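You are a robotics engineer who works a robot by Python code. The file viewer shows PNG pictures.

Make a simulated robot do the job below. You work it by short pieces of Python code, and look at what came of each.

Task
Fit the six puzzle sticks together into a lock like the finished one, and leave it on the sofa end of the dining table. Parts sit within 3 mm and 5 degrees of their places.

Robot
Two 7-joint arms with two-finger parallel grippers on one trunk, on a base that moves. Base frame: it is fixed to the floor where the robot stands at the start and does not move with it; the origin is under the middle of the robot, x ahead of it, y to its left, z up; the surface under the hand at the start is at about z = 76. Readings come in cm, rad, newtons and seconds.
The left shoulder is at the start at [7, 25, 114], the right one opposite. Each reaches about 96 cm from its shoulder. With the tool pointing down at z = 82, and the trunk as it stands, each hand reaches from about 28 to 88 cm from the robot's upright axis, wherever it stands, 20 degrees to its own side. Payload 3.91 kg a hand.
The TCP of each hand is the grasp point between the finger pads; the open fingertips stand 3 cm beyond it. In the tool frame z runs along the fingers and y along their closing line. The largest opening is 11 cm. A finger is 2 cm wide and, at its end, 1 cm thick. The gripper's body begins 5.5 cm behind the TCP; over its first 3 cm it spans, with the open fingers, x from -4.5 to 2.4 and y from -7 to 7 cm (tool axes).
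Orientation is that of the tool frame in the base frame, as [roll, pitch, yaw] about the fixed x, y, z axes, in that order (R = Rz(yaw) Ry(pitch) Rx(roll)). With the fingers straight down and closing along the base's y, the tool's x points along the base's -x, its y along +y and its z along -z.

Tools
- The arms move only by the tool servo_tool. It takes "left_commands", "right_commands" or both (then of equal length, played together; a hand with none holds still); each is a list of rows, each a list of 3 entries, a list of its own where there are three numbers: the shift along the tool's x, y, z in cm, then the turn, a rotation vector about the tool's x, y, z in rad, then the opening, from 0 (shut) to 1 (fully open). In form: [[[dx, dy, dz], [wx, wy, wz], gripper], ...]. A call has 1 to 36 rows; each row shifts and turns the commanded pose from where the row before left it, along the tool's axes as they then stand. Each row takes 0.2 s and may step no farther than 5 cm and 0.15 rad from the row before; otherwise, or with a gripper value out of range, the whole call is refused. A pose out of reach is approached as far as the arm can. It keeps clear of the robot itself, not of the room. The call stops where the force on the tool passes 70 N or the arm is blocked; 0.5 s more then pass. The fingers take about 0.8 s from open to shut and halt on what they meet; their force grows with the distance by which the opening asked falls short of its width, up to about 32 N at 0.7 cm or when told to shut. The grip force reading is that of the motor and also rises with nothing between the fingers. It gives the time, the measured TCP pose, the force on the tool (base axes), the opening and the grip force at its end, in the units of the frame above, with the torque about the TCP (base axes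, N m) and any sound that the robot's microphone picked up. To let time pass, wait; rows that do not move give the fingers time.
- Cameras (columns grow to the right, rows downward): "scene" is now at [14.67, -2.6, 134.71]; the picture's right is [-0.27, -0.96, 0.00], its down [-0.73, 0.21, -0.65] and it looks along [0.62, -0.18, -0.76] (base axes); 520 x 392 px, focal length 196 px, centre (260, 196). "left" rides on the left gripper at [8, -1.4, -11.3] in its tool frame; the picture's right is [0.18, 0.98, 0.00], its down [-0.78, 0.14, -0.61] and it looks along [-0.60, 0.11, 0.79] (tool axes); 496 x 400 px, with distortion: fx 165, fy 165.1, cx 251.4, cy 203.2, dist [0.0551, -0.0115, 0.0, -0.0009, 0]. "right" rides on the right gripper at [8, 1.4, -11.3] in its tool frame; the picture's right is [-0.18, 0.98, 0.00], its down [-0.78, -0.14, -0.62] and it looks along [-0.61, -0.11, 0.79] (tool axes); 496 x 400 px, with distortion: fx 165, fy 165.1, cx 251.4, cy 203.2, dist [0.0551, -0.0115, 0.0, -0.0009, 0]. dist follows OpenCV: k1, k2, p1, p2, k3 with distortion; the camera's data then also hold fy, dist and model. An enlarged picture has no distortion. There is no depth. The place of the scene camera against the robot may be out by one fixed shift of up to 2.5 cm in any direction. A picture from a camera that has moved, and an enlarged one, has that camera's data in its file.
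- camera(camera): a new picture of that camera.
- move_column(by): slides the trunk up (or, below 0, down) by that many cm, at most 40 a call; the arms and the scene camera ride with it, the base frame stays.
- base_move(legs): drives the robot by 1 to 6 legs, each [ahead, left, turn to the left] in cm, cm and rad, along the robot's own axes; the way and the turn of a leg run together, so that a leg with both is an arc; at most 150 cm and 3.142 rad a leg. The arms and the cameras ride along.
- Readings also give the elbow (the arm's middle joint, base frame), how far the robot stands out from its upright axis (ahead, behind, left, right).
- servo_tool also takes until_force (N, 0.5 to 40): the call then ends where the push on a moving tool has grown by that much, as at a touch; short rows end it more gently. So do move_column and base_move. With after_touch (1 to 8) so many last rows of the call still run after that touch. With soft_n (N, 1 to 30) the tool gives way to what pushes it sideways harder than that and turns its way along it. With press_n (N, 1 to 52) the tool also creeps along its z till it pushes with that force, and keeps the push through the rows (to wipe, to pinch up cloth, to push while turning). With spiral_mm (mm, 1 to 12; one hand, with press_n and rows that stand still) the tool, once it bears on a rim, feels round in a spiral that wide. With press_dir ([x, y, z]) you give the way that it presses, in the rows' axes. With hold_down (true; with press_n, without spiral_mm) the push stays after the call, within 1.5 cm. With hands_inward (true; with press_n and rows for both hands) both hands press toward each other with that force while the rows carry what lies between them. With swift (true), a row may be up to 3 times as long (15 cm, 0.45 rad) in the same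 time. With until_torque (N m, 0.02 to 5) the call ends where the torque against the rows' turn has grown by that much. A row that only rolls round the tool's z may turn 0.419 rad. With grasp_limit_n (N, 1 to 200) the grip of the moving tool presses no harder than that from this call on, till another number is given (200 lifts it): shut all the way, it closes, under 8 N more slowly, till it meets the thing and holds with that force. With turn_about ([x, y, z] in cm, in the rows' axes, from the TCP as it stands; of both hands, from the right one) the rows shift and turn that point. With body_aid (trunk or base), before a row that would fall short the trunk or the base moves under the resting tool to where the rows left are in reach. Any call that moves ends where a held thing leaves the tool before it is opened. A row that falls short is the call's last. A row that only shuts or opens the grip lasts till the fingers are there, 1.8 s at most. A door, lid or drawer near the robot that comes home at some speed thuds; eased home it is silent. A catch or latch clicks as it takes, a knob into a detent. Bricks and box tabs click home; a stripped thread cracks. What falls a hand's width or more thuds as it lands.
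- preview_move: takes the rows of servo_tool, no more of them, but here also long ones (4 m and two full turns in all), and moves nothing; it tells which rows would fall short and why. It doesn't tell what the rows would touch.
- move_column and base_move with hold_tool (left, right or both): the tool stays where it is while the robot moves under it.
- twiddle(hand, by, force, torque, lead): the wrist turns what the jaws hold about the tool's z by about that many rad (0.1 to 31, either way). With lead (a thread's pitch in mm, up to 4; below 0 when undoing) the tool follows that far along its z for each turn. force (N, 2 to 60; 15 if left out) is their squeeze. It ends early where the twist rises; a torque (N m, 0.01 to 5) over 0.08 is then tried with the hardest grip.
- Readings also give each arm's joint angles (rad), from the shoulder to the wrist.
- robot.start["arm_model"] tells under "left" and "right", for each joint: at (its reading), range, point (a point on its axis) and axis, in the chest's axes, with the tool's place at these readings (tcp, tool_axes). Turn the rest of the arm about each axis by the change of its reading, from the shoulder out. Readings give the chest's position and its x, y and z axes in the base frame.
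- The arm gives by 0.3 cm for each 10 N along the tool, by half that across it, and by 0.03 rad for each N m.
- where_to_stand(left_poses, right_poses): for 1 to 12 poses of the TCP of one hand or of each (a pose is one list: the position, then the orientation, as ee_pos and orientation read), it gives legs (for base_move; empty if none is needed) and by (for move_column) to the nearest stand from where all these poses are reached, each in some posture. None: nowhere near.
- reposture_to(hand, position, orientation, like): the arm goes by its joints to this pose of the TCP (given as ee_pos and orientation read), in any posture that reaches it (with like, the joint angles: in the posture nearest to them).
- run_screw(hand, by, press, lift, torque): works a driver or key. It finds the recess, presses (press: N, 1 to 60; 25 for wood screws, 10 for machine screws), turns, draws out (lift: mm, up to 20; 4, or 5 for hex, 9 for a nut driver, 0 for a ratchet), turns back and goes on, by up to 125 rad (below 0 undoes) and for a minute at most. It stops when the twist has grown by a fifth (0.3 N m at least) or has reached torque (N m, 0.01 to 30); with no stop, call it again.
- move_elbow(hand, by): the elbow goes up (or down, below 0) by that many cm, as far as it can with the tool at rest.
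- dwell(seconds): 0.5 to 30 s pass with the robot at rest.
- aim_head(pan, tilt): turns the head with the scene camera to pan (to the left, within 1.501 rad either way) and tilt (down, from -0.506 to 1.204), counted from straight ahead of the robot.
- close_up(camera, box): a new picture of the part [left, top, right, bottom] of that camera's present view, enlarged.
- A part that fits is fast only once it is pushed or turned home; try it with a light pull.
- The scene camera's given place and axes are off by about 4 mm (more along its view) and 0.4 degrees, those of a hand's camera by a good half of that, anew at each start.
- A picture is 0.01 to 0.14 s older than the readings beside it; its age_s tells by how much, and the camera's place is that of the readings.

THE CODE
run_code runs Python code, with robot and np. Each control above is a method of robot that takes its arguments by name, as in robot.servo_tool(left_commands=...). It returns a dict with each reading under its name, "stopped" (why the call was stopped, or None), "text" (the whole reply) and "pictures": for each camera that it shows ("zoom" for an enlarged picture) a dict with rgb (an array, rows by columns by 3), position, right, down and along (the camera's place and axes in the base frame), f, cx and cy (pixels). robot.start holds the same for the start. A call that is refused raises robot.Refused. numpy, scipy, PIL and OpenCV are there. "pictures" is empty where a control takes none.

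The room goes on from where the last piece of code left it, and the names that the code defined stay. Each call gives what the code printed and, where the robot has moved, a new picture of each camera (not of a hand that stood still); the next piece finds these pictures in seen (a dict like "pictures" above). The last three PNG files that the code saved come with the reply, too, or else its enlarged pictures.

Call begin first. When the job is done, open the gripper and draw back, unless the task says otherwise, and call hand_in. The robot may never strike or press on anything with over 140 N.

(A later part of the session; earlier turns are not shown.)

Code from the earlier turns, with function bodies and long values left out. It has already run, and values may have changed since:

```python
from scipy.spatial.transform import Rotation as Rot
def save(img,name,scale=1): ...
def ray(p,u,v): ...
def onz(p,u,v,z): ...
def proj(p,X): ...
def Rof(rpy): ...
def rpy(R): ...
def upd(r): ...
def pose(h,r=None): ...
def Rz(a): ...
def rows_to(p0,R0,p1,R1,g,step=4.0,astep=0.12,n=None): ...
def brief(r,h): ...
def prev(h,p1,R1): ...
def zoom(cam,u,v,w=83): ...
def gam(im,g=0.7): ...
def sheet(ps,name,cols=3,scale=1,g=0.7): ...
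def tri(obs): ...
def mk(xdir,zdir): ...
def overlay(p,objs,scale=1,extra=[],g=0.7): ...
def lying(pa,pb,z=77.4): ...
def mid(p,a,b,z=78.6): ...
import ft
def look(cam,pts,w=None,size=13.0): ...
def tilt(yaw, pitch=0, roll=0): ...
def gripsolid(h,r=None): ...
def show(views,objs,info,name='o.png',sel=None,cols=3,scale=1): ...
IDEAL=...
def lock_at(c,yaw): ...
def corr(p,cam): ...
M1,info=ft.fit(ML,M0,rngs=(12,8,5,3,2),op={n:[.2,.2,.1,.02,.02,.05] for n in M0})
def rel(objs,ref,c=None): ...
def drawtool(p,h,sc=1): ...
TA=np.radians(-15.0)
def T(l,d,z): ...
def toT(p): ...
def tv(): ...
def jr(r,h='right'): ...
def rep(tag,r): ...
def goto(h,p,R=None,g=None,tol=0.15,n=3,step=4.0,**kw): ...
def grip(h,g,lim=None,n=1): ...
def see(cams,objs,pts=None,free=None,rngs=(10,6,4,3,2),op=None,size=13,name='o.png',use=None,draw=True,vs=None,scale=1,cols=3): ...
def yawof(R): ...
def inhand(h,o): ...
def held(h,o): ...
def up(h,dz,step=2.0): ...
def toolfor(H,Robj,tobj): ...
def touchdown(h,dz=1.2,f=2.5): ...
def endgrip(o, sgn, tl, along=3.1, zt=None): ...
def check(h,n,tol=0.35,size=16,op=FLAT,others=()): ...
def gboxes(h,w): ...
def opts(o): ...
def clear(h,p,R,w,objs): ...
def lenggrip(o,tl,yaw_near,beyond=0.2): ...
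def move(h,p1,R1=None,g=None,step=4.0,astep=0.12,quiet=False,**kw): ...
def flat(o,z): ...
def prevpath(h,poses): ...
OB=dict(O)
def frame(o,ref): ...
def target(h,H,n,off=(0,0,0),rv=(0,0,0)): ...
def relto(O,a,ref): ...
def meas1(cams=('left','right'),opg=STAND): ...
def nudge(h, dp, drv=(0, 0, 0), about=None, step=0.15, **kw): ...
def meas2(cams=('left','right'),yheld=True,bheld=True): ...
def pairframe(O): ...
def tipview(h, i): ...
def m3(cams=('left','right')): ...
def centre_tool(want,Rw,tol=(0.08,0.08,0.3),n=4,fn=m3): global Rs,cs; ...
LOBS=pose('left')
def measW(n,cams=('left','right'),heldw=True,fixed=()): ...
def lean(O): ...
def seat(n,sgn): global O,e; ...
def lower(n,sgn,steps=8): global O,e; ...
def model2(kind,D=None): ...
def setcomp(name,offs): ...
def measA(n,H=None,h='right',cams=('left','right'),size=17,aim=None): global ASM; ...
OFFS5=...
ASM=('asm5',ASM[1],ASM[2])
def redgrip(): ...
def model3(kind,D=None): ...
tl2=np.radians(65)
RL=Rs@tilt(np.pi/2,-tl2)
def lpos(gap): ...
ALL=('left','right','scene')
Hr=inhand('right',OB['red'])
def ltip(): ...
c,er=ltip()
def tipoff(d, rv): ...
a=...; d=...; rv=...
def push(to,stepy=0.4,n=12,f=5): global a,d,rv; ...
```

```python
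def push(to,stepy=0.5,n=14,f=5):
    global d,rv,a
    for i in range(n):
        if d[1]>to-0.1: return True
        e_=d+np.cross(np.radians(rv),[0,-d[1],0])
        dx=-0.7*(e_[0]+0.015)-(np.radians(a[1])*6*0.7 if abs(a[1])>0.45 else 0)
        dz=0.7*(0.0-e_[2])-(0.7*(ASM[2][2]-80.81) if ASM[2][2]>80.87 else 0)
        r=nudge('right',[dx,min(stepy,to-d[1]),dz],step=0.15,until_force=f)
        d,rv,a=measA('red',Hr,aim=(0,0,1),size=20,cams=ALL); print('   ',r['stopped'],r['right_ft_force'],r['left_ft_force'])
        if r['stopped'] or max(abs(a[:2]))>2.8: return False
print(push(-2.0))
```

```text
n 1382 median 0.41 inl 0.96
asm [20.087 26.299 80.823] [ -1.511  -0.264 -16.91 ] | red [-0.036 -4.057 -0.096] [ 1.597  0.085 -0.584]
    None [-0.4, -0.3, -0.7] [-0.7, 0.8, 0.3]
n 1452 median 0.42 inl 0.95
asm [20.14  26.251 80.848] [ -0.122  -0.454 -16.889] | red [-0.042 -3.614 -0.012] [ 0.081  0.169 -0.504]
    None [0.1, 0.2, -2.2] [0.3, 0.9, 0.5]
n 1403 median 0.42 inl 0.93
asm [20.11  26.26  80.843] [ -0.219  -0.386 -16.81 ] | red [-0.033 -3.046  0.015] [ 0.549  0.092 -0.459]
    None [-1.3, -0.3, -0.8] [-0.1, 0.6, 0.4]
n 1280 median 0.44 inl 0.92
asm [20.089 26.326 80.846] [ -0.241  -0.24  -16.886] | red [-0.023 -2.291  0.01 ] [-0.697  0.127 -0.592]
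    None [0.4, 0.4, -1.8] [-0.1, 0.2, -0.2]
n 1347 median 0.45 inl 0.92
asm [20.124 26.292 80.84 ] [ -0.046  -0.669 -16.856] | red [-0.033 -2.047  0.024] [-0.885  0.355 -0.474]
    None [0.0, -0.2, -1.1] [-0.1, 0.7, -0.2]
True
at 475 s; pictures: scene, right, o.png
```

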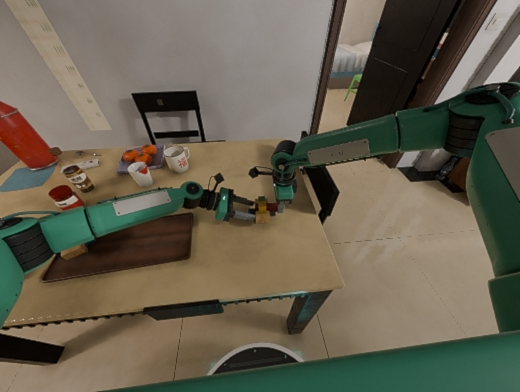

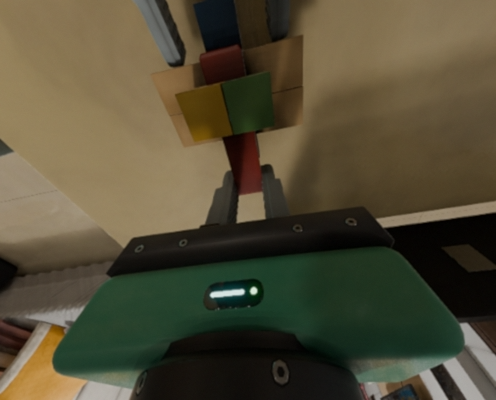

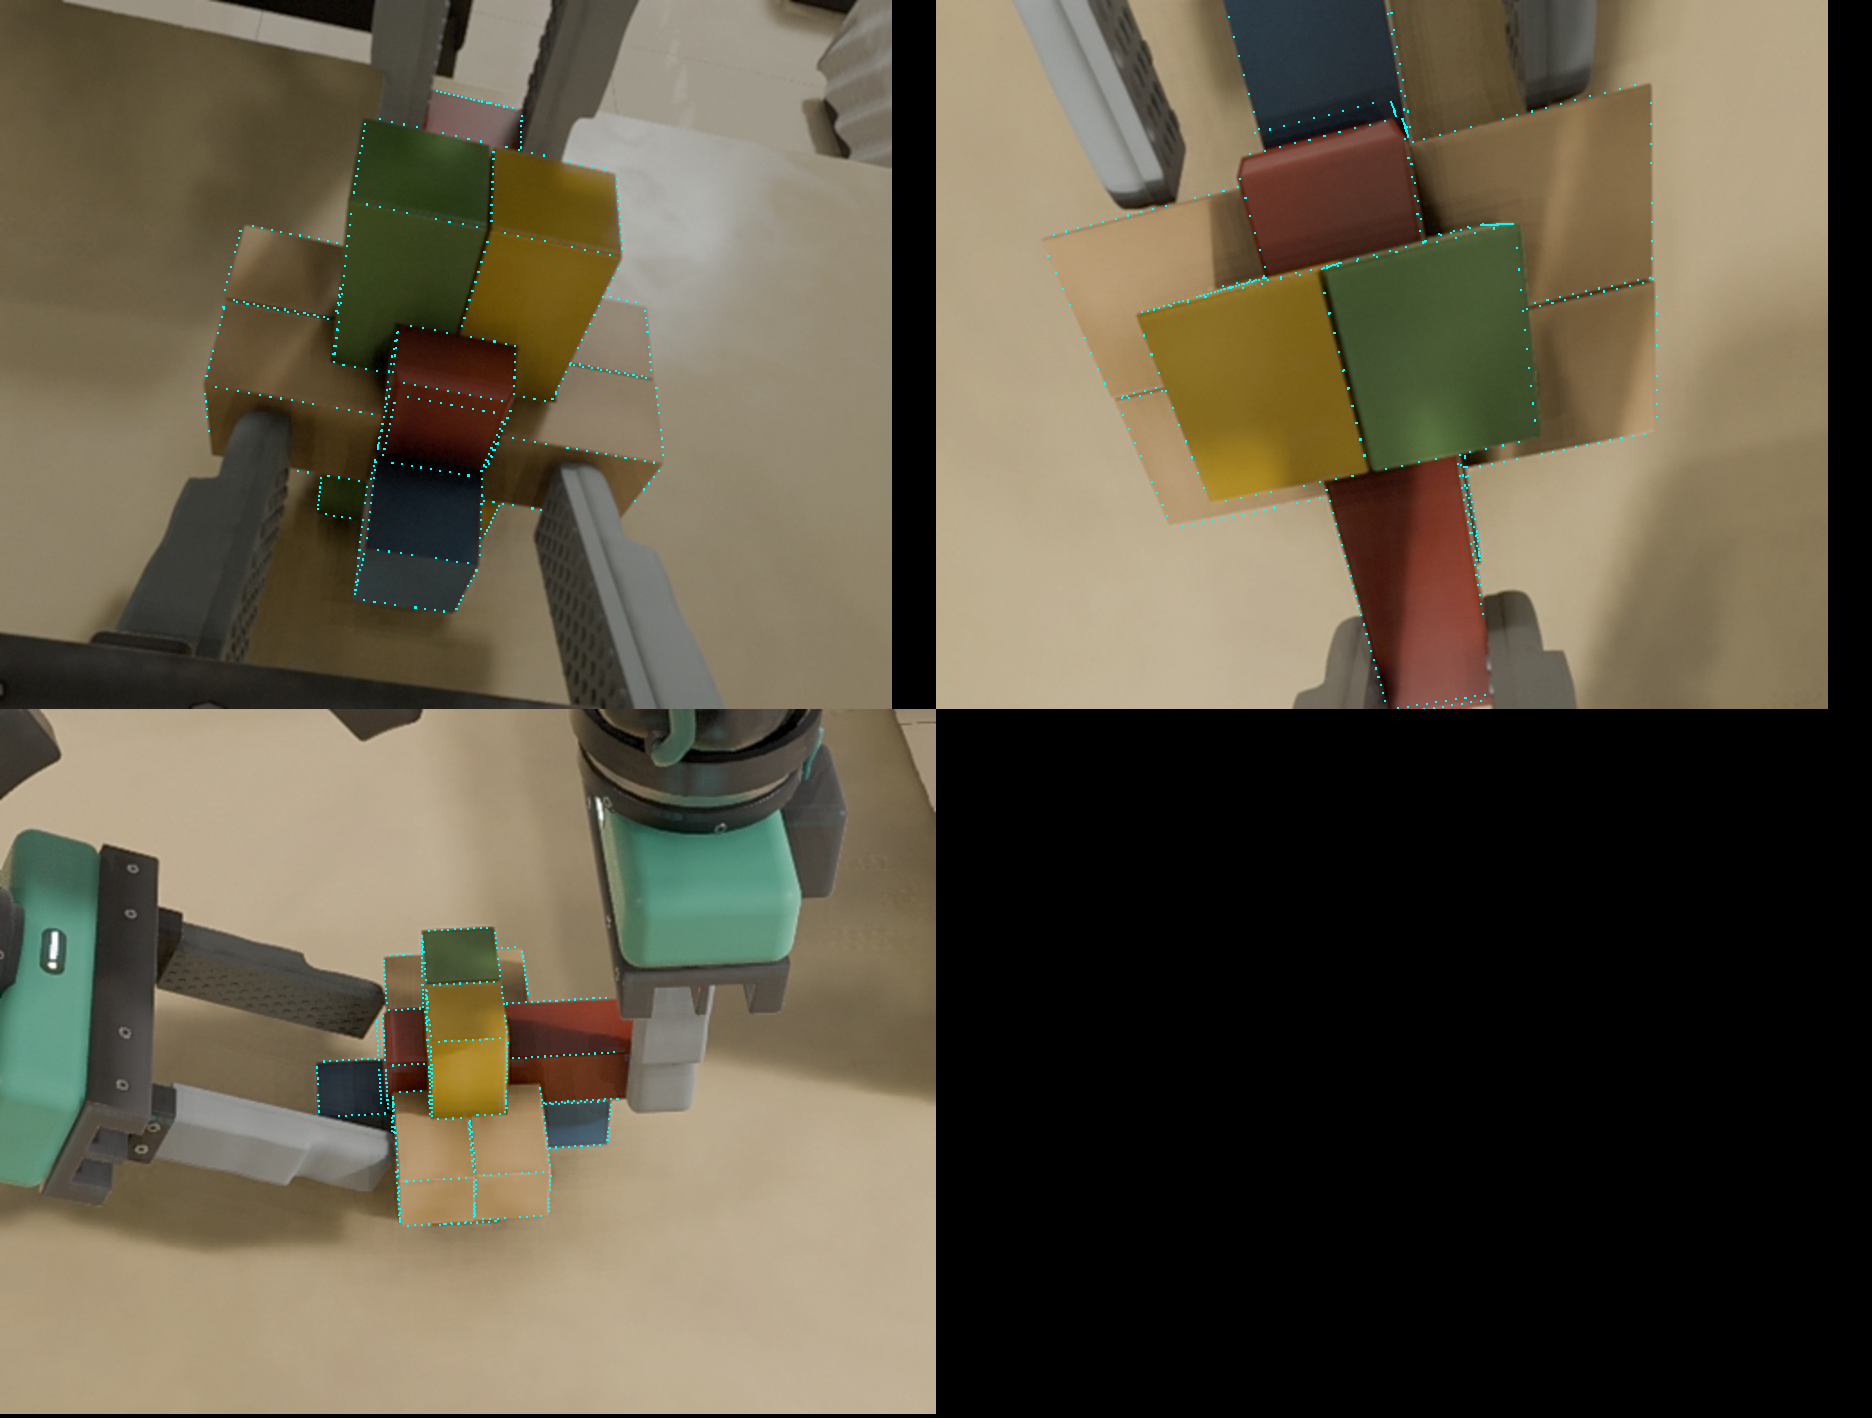

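```python
Hr=inhand('right',OB['red']); Hr=(Hr[0],Hr[1],Hr[2]-np.array([0.22,0,0]))
d,rv,a=measA('red',Hr,aim=(0,0,1),size=20,cams=ALL)
nudge('right',[0,0,-0.05],step=0.1)
print(push(-0.35))
```

```text
n 1387 median 0.42 inl 0.95
asm [20.116 26.29  80.835] [  0.024  -0.716 -16.856] | red [-0.043 -2.224  0.033] [ 0.225  0.076 -0.358]
n 1320 median 0.48 inl 0.96
asm [20.082 26.295 80.833] [ -0.276   0.034 -17.061] | red [ 0.04  -1.846  0.017] [ 0.628 -0.011 -0.367]
    None [0.0, 0.2, -0.3] [1.9, -0.3, 0.4]
n 1329 median 0.49 inl 0.95
asm [20.089 26.265 80.836] [ -0.282  -0.187 -16.885] | red [-0.003 -1.274  0.032] [ 0.647 -1.103 -0.363]
    None [0.0, 0.7, -0.8] [1.5, 0.6, -0.9]
n 1331 median 0.46 inl 0.95
asm [20.104 26.271 80.838] [ -0.17   -0.223 -16.869] | red [ 0.009 -0.796 -0.017] [ 0.564 -0.628 -0.363]
    None [-0.1, 0.2, 0.8] [0.6, -0.1, 0.3]
n 1356 median 0.48 inl 0.95
asm [20.052 26.22  80.849] [ -0.095  -0.475 -16.842] | red [-0.026 -0.451 -0.014] [ 0.256  0.652 -0.467]
    None [1.1, -0.7, 1.4] [0.0, -0.2, -0.2]
n 1286 median 0.47 inl 0.95
asm [20.145 26.283 80.837] [ -0.204  -0.105 -16.882] | red [ 0.011 -0.279 -0.   ] [ 0.214  0.615 -0.266]
    None [-0.4, -0.2, 0.6] [-0.9, -0.3, -0.1]
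True
at 480 s; pictures: scene, right, o.png
```

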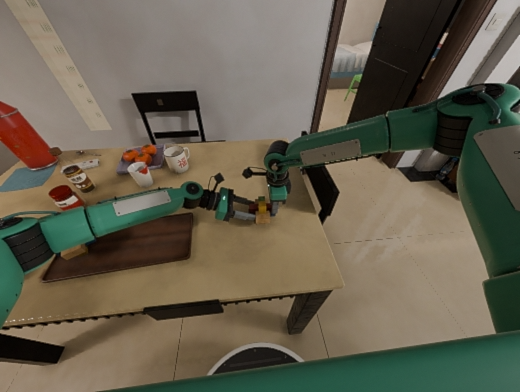

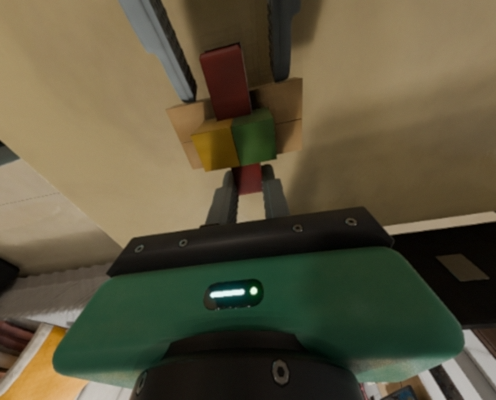

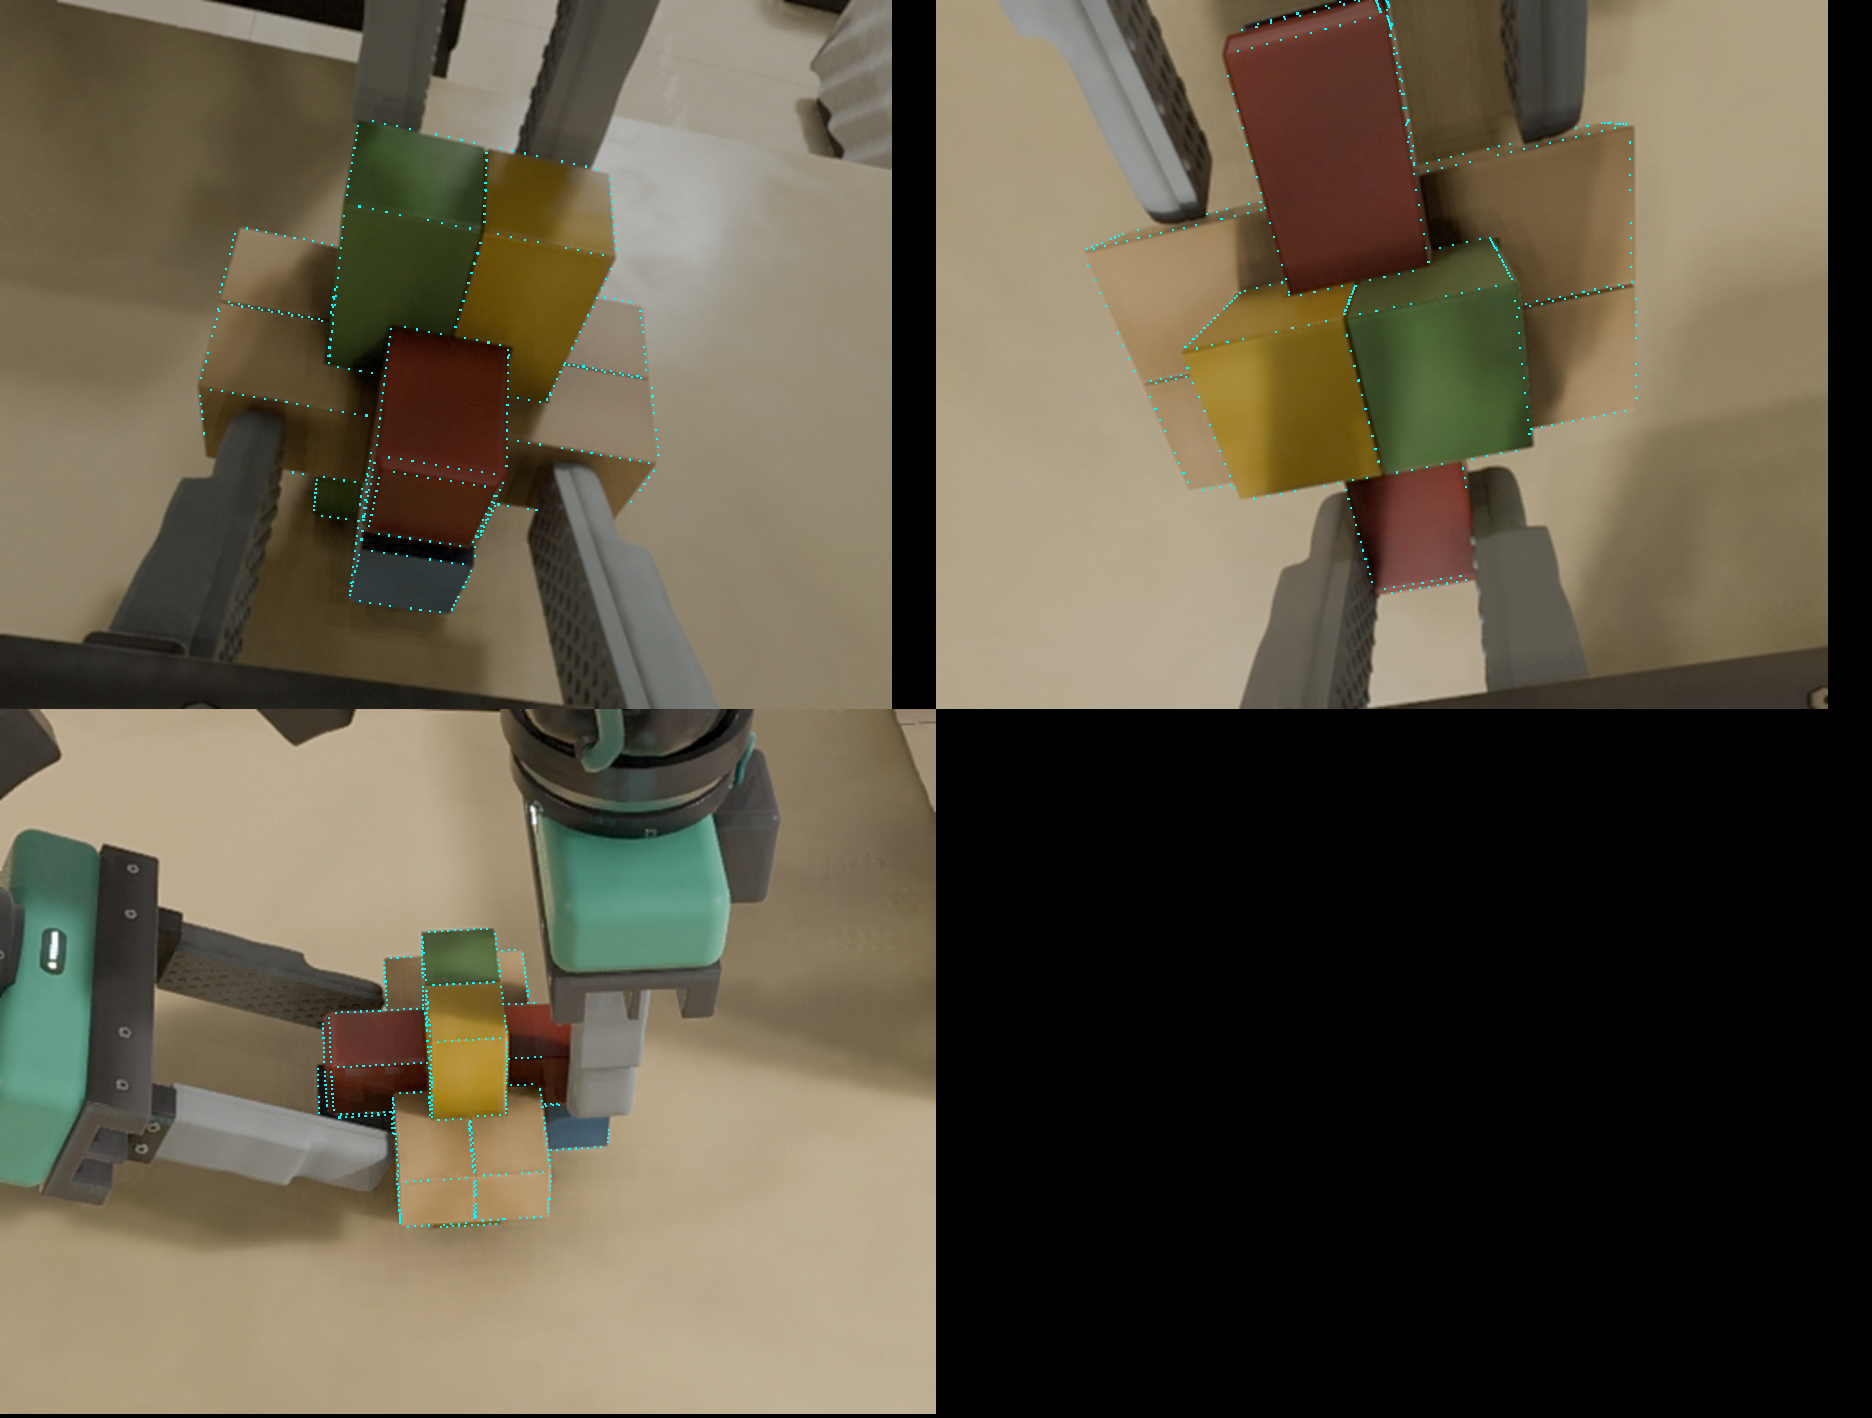

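```python
for i in range(3):
    if abs(d[1])<0.07: break
    r=nudge('right',[0,-d[1],0],step=0.1,until_force=4)
    d,rv,a=measA('red',Hr,aim=(0,0.5,1),size=20,cams=ALL); print('   ',r['stopped'],r['right_ft_force'],r['left_ft_force'])
```

```text
n 1315 median 0.41 inl 0.92
asm [20.135 26.298 80.841] [ -0.174  -0.48  -16.939] | red [-0.029  0.016  0.018] [ 0.564  0.45  -0.364]
    None [0.5, -0.8, -0.4] [-0.9, -0.4, -0.2]
at 481 s; pictures: scene, right, o.png
```

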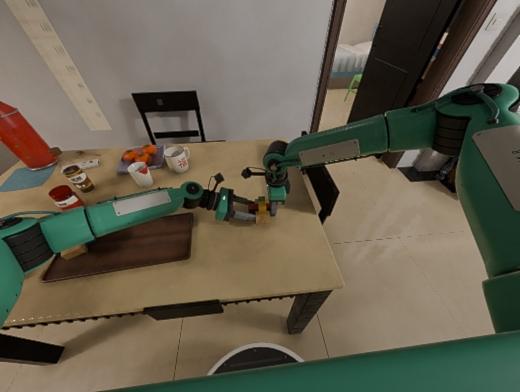

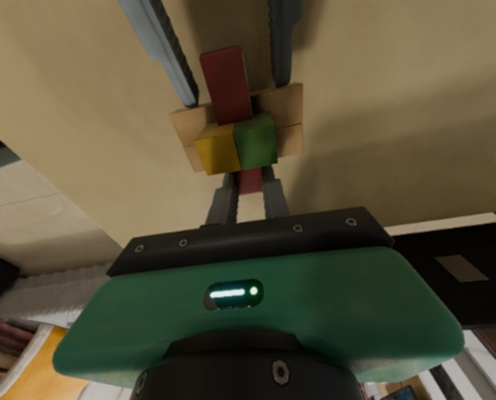

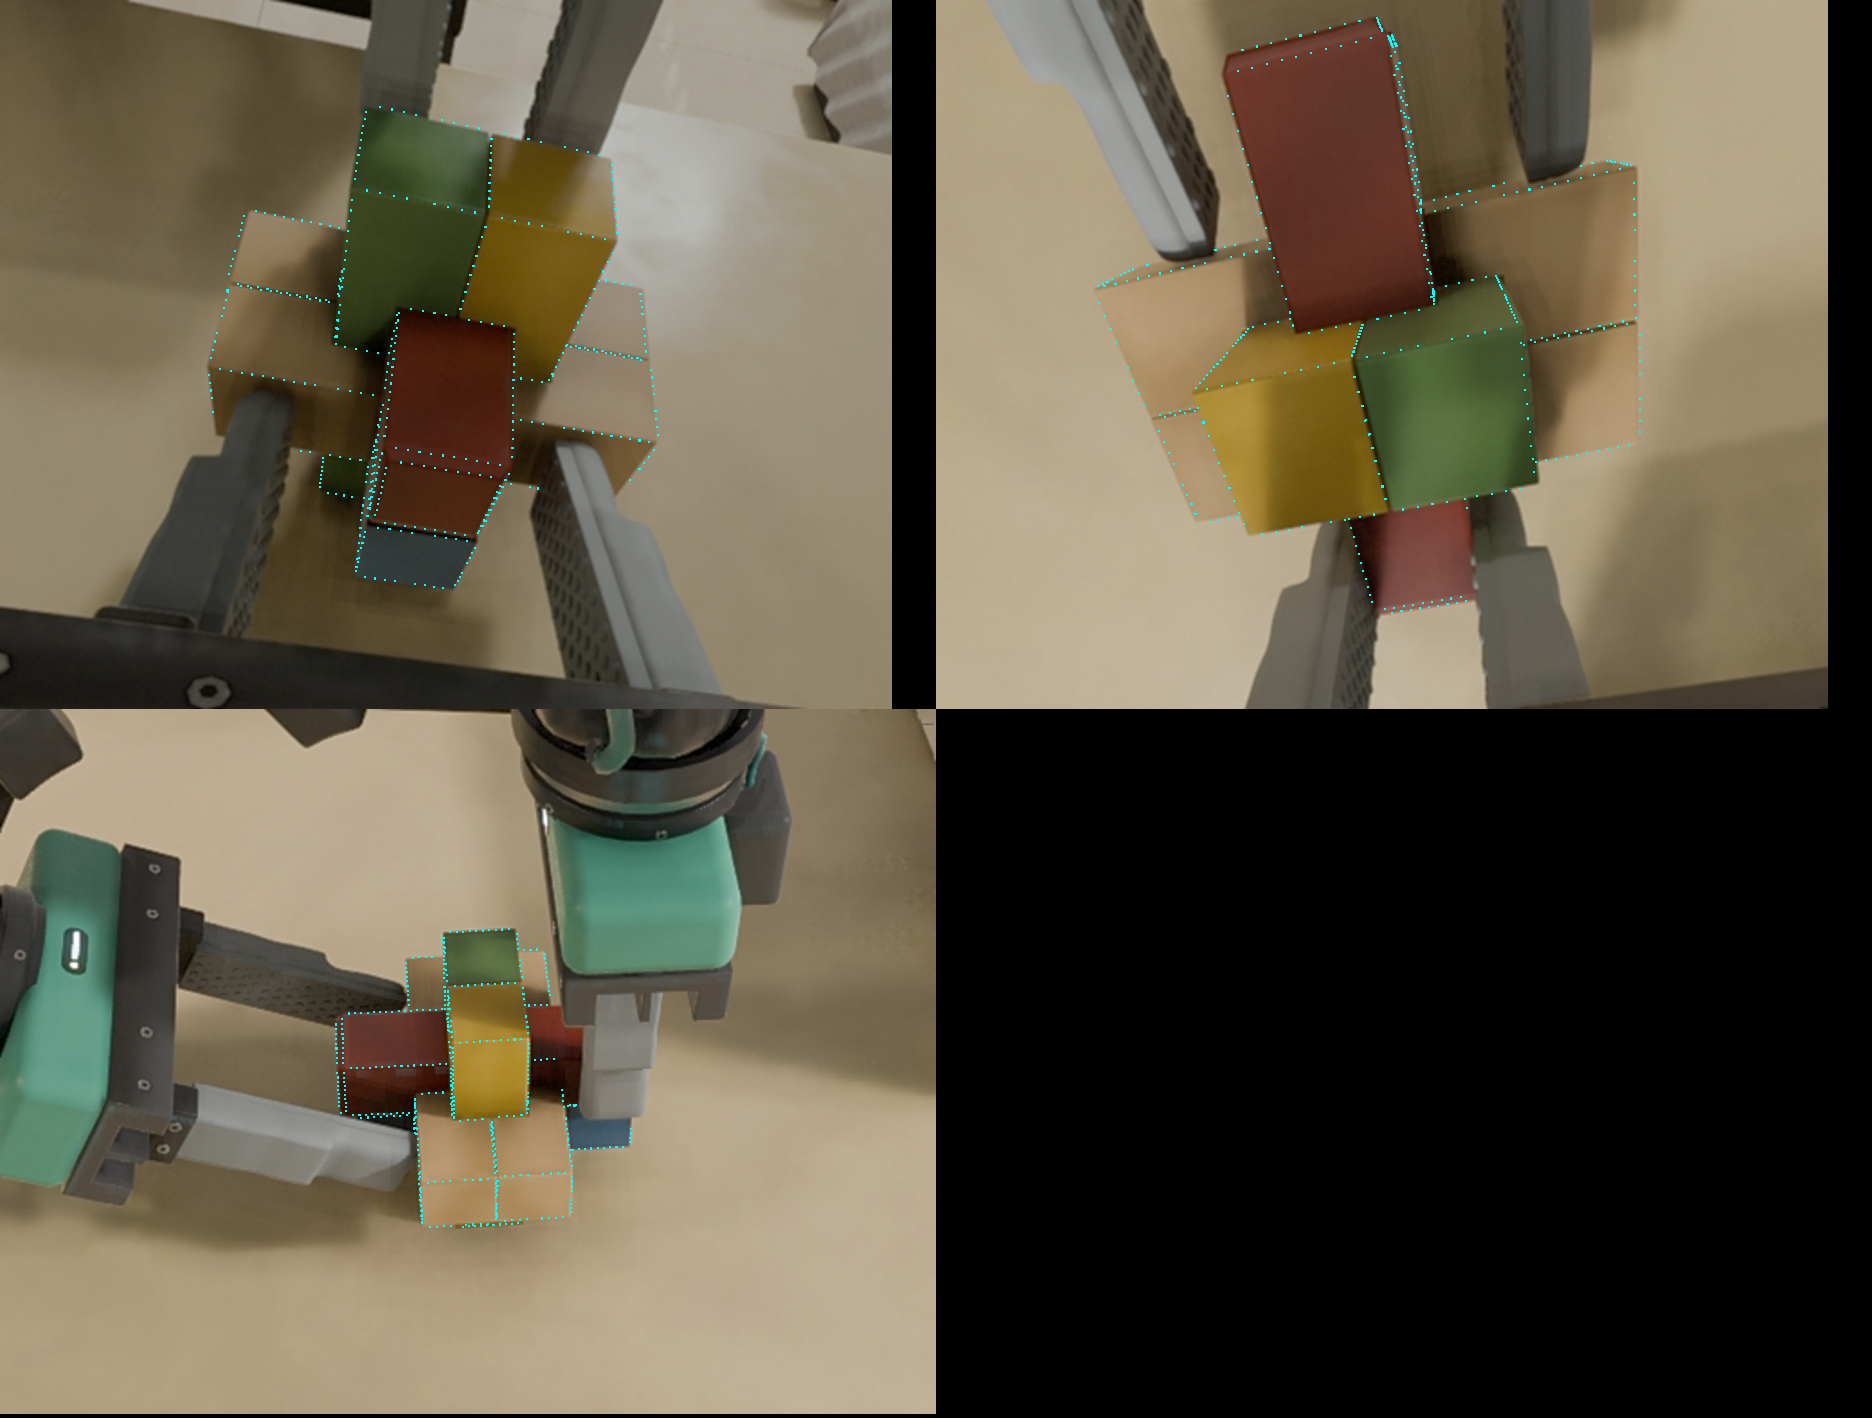

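```python
grip('right',0.42,n=2)
p,R=pose('left'); move('left',p-6*R[:,2],R,step=1.0)
nudge('right',[0,-0.6,1.0],step=0.5); up('right',9)
FV=[]
def snap(cams):
    for c in cams:
        v=look(c,[ASM[2]],size=17); v['extra']=[gripsolid('left'),gripsolid('right')]; v['vs']=(0.15,0.004) if c!='scene' else (3,0.01); FV.append(v)
snap(['left'])
move('left',T(45,26,97),LOBS[1])
move('right',T(20,22,97),tilt(TA-0.8)); move('right',T(19,21,95),tilt(TA,0.35)); snap(['right','scene'])
move('right',T(19,33,97),tilt(TA,0)); snap(['right'])
FO={n:(IDEAL[n][0],ASM[1]@IDEAL[n][1],ASM[2]+ASM[1]@(IDEAL[n][2]+np.array(OFFS5.get(n,[0,0,0])))) for n in IDEAL}
setcomp('asm6',{**OFFS5,'red':[-0.02,0,0]})
A6,inf=ft.fit(FV,{'a':('asm6',ASM[1],ASM[2])},rngs=(14,8,4,3)); ASM=A6['a']
FO={n:(IDEAL[n][0],ASM[1]@IDEAL[n][1],ASM[2]+ASM[1]@(IDEAL[n][2]+np.array(OFFS5.get(n,[0,0,0])))) for n in IDEAL}
FO,inf=ft.fit(FV,FO,rngs=(10,6,4,3,2),op={n:[.2,.2,.2,.03,.03,.03] for n in FO})
rel(FO,'blue'); print(toT(ASM[2])); show(FV,FO,inf,cols=2,scale=1.6)
```

```text
right t 482.2 pos [58.44, -41.46, 84.21] rpy [3.135, -0.01, 1.269] F [-0.2, 0.1, -0.5] M [0.04, 0.02, 0.0] w 4.67 gf 0.1 stop None
left t 484.2 pos [63.22, -27.31, 84.52] rpy [3.133, -1.137, -1.861] F [-0.6, -0.1, 0.3] M [0.01, 0.03, 0.0] w 5.5 gf 0.1 stop None
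right t 487.3 pos [58.24, -42.27, 93.96] rpy [3.133, -0.01, 1.269] F [0.4, 0.3, -0.5] M [-0.01, 0.0, 0.0] w 4.67 gf 0.0 stop None
left t 489.3 pos [66.09, -13.74, 96.76] rpy [-3.138, -0.953, -1.851] F [0.3, 0.6, 0.0] M [0.02, -0.01, 0.02] w 5.5 gf 0.1 stop None
right t 491.2 pos [55.66, -36.66, 96.92] rpy [3.137, 0.005, 2.085] F [0.8, -0.4, 0.5] M [0.02, -0.03, -0.03] w 4.67 gf 0.0 stop None
right t 493.3 pos [54.34, -37.46, 95.14] rpy [-3.135, 0.349, 2.88] F [0.2, 0.5, -0.3] M [0.01, -0.02, -0.01] w 4.67 gf 0.2 stop None
right t 495.2 pos [65.83, -40.8, 97.04] rpy [3.136, -0.001, 2.876] F [0.6, 0.0, -0.7] M [0.0, 0.02, 0.0] w 4.67 gf 0.1 stop None
n 1734 median 0.46 inl 0.93
n 1856 median 0.33 inl 0.97
frame [ 59.763 -37.602  80.685] [ -0.133   0.065 -17.135]
  yellow d [-0.019 -0.007  0.046] rot [ 0.321 -0.221  0.021]
  green d [-0.059  0.006  0.07 ] rot [ 0.262 -0.277  0.083]
  blue d [-0. -0.  0.] rot [0. 0. 0.]
  wL d [-0.023 -0.03  -0.029] rot [ 0.429 -0.068  0.058]
  wR d [-0.019 -0.038 -0.039] rot [ 0.828 -0.128  0.078]
  red d [-0.052 -0.012  0.034] rot [-0.222  0.007 -0.161]
[20.262 26.202 80.709]
at 495 s; pictures: scene, right, left, o.png
```

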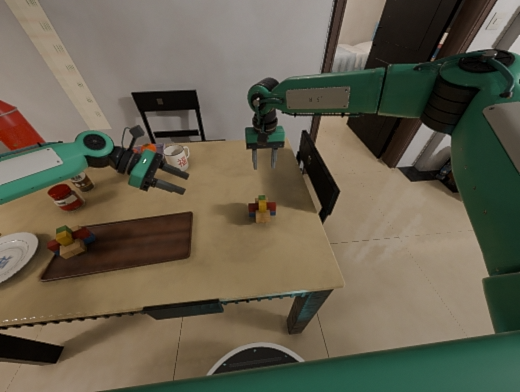

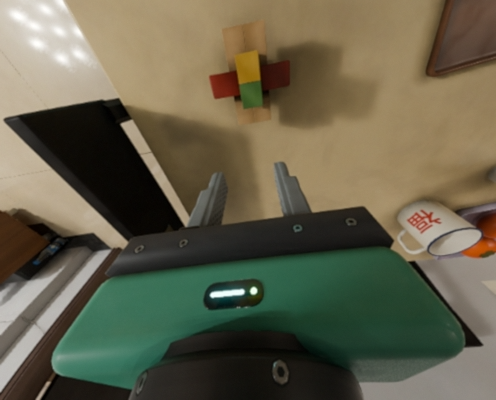

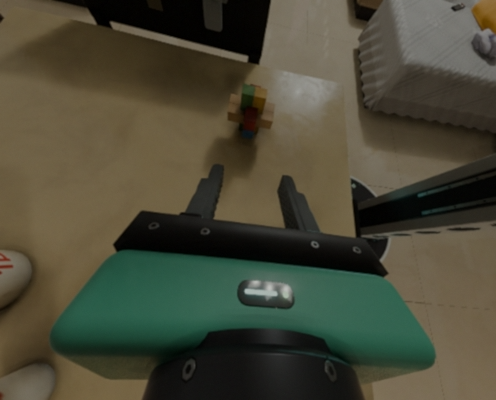

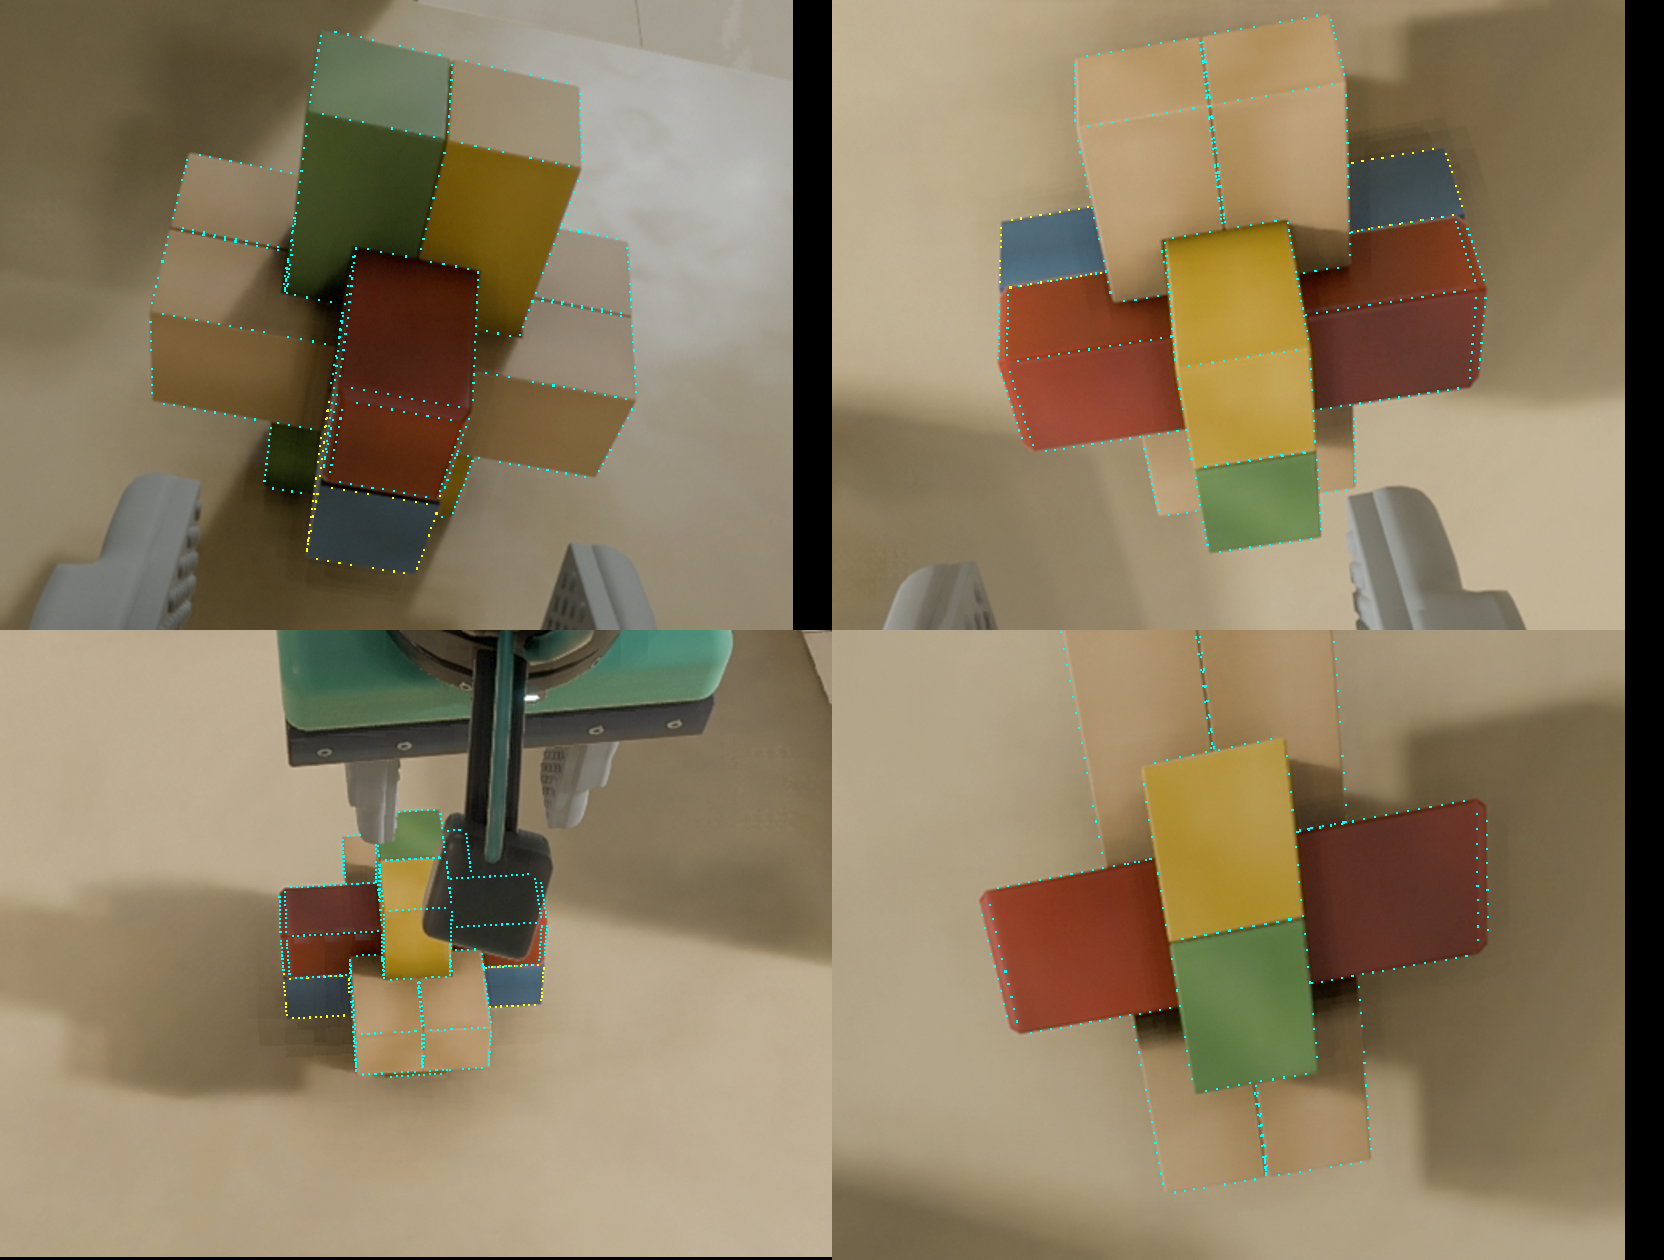

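```python
move('right',T(8,10,106),tilt(TA),g=1.0)
move('left',T(70,16,102),tilt(TA),g=1.0)
v=look('left',[M1['green'][2]],size=18); v['extra']=[gripsolid('left')]; v['vs']=(0.05,0.002)
cm=frame(M1['green'],'green')
Mo,inf=ft.fit([v],{'m':('asm6',Rz(yawof(cm[0])),cm[1])},rngs=(14,8,4,3),op={'m':[1,1,.05,.003,.003,.1]})
print('model moved by',Mo['m'][2]-cm[1],np.degrees(yawof(Mo['m'][1])-yawof(cm[0])))
move('left',T(62,2,108),tilt(TA))
r=upd(robot.aim_head(pan=0.2,tilt=0.8)); r=upd(robot.dwell(seconds=3))
full=robot.camera(camera='scene')['pictures']['scene']; u,vv=proj(full,ASM[2])[0]
sheet([zoom('scene',230,200,400),zoom('scene',u,vv,87)],'final.png',cols=2,scale=1.8,g=0.85)
print(r['text'])
```

```text
right t 497.6 pos [40.93, -44.91, 105.97] rpy [3.138, 0.001, 2.876] F [-1.2, -0.2, 0.1] M [0.04, 0.03, 0.0] w 10.99 gf 0.1 stop None
left t 501.2 pos [62.54, 13.35, 102.3] rpy [-3.135, -0.001, 2.88] F [0.6, -0.4, 0.4] M [-0.03, -0.01, 0.01] w 10.99 gf 0.0 stop None
n 544 median 0.44 inl 0.89
model moved by [-0.087  0.074 -0.002] 0.19028067813065597
left t 502.7 pos [47.4, 8.98, 107.77] rpy [3.136, 0.004, 2.88] F [-0.1, 0.2, -0.5] M [0.03, 0.02, 0.01] w 10.99 gf 0.0 stop None
time: 506.9
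left_ee_pos: [47.45, 8.99, 107.76]
left_orientation: [3.138, -0.003, 2.879]
left_ft_force: [-1.1, 0.5, -0.4]
left_mean force: [-0.13, -0.14, 0.05]
left_moment: [0.05, 0.03, 0.0]
left_grip_width: 10.99
left_gripper_force: 0.1
left_joint angles: [1.782, 1.41, -1.316, 2.375, 1.936, -1.862, 1.018]
left_elbow: [35.32, 42.13, 115.64]
right_ee_pos: [41.15, -44.95, 105.9]
right_orientation: [3.138, 0.001, 2.876]
right_ft_force: [0.4, -1.1, 0.9]
right_mean force: [0.11, 0.09, 0.0]
right_moment: [0.02, 0.01, -0.01]
right_grip_width: 10.99
right_gripper_force: 0.2
right_joint angles: [2.108, 0.85, -1.824, 2.22, -1.199, 1.487, -1.826]
right_elbow: [20.95, -76.12, 127.4]
trunk travel left (down, up): [-56.9, 37.1]
robot x, y, heading: [4.67, -16.38, -0.258]
stands out: [47.6, 29.0, 71.7, 61.3]
chest position: [4.68, -16.13, 113.5]
chest axes: [[0.9669, -0.255, -0.0027], [0.255, 0.967, -0.0006], [0.0028, -0.0001, 1.0]]
head pan, tilt: [0.201, 0.798]
at 507 s; pictures: scene, right, left, final.png
```

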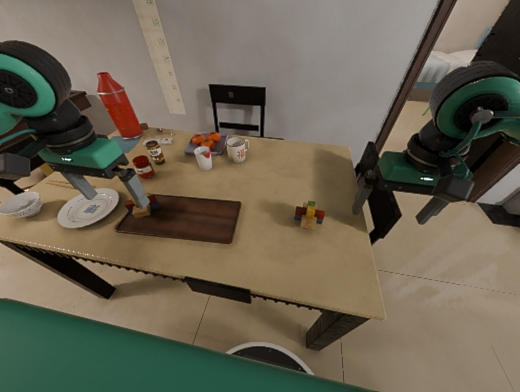

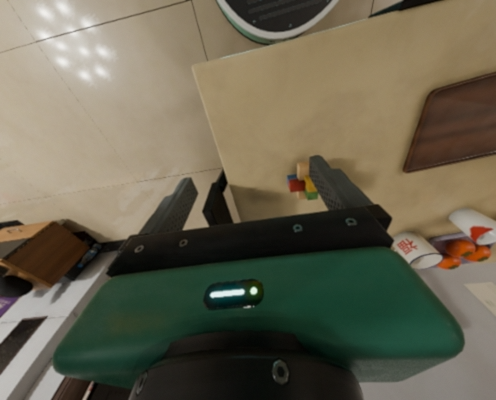

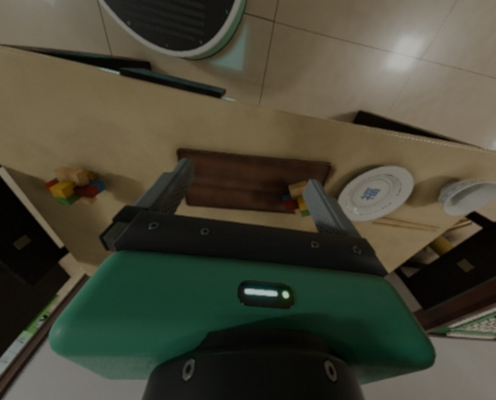

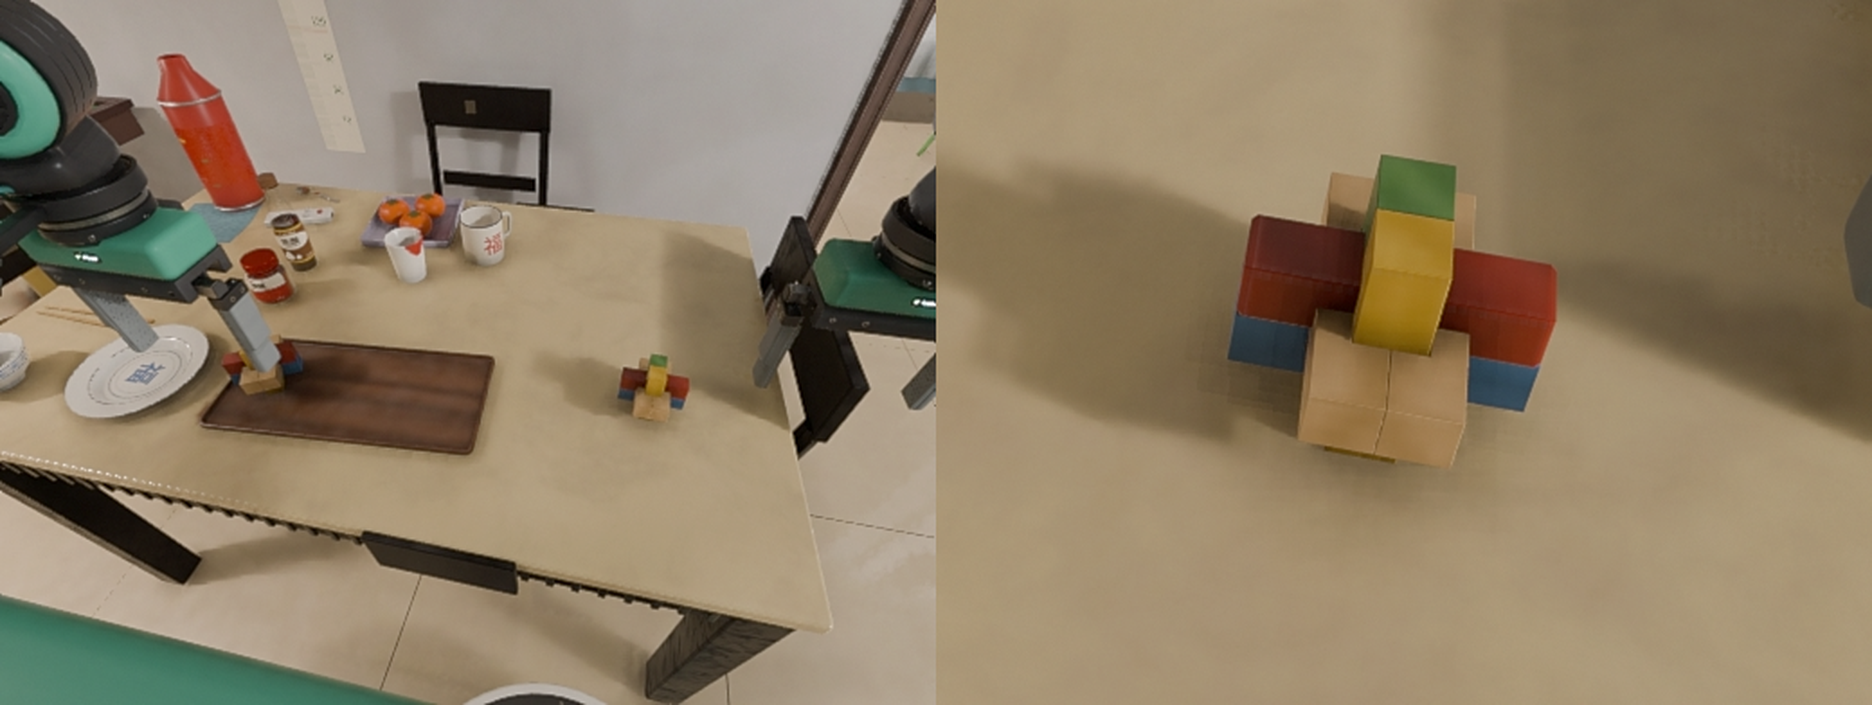

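Request:
hand_in()

```text
Handed in.
```

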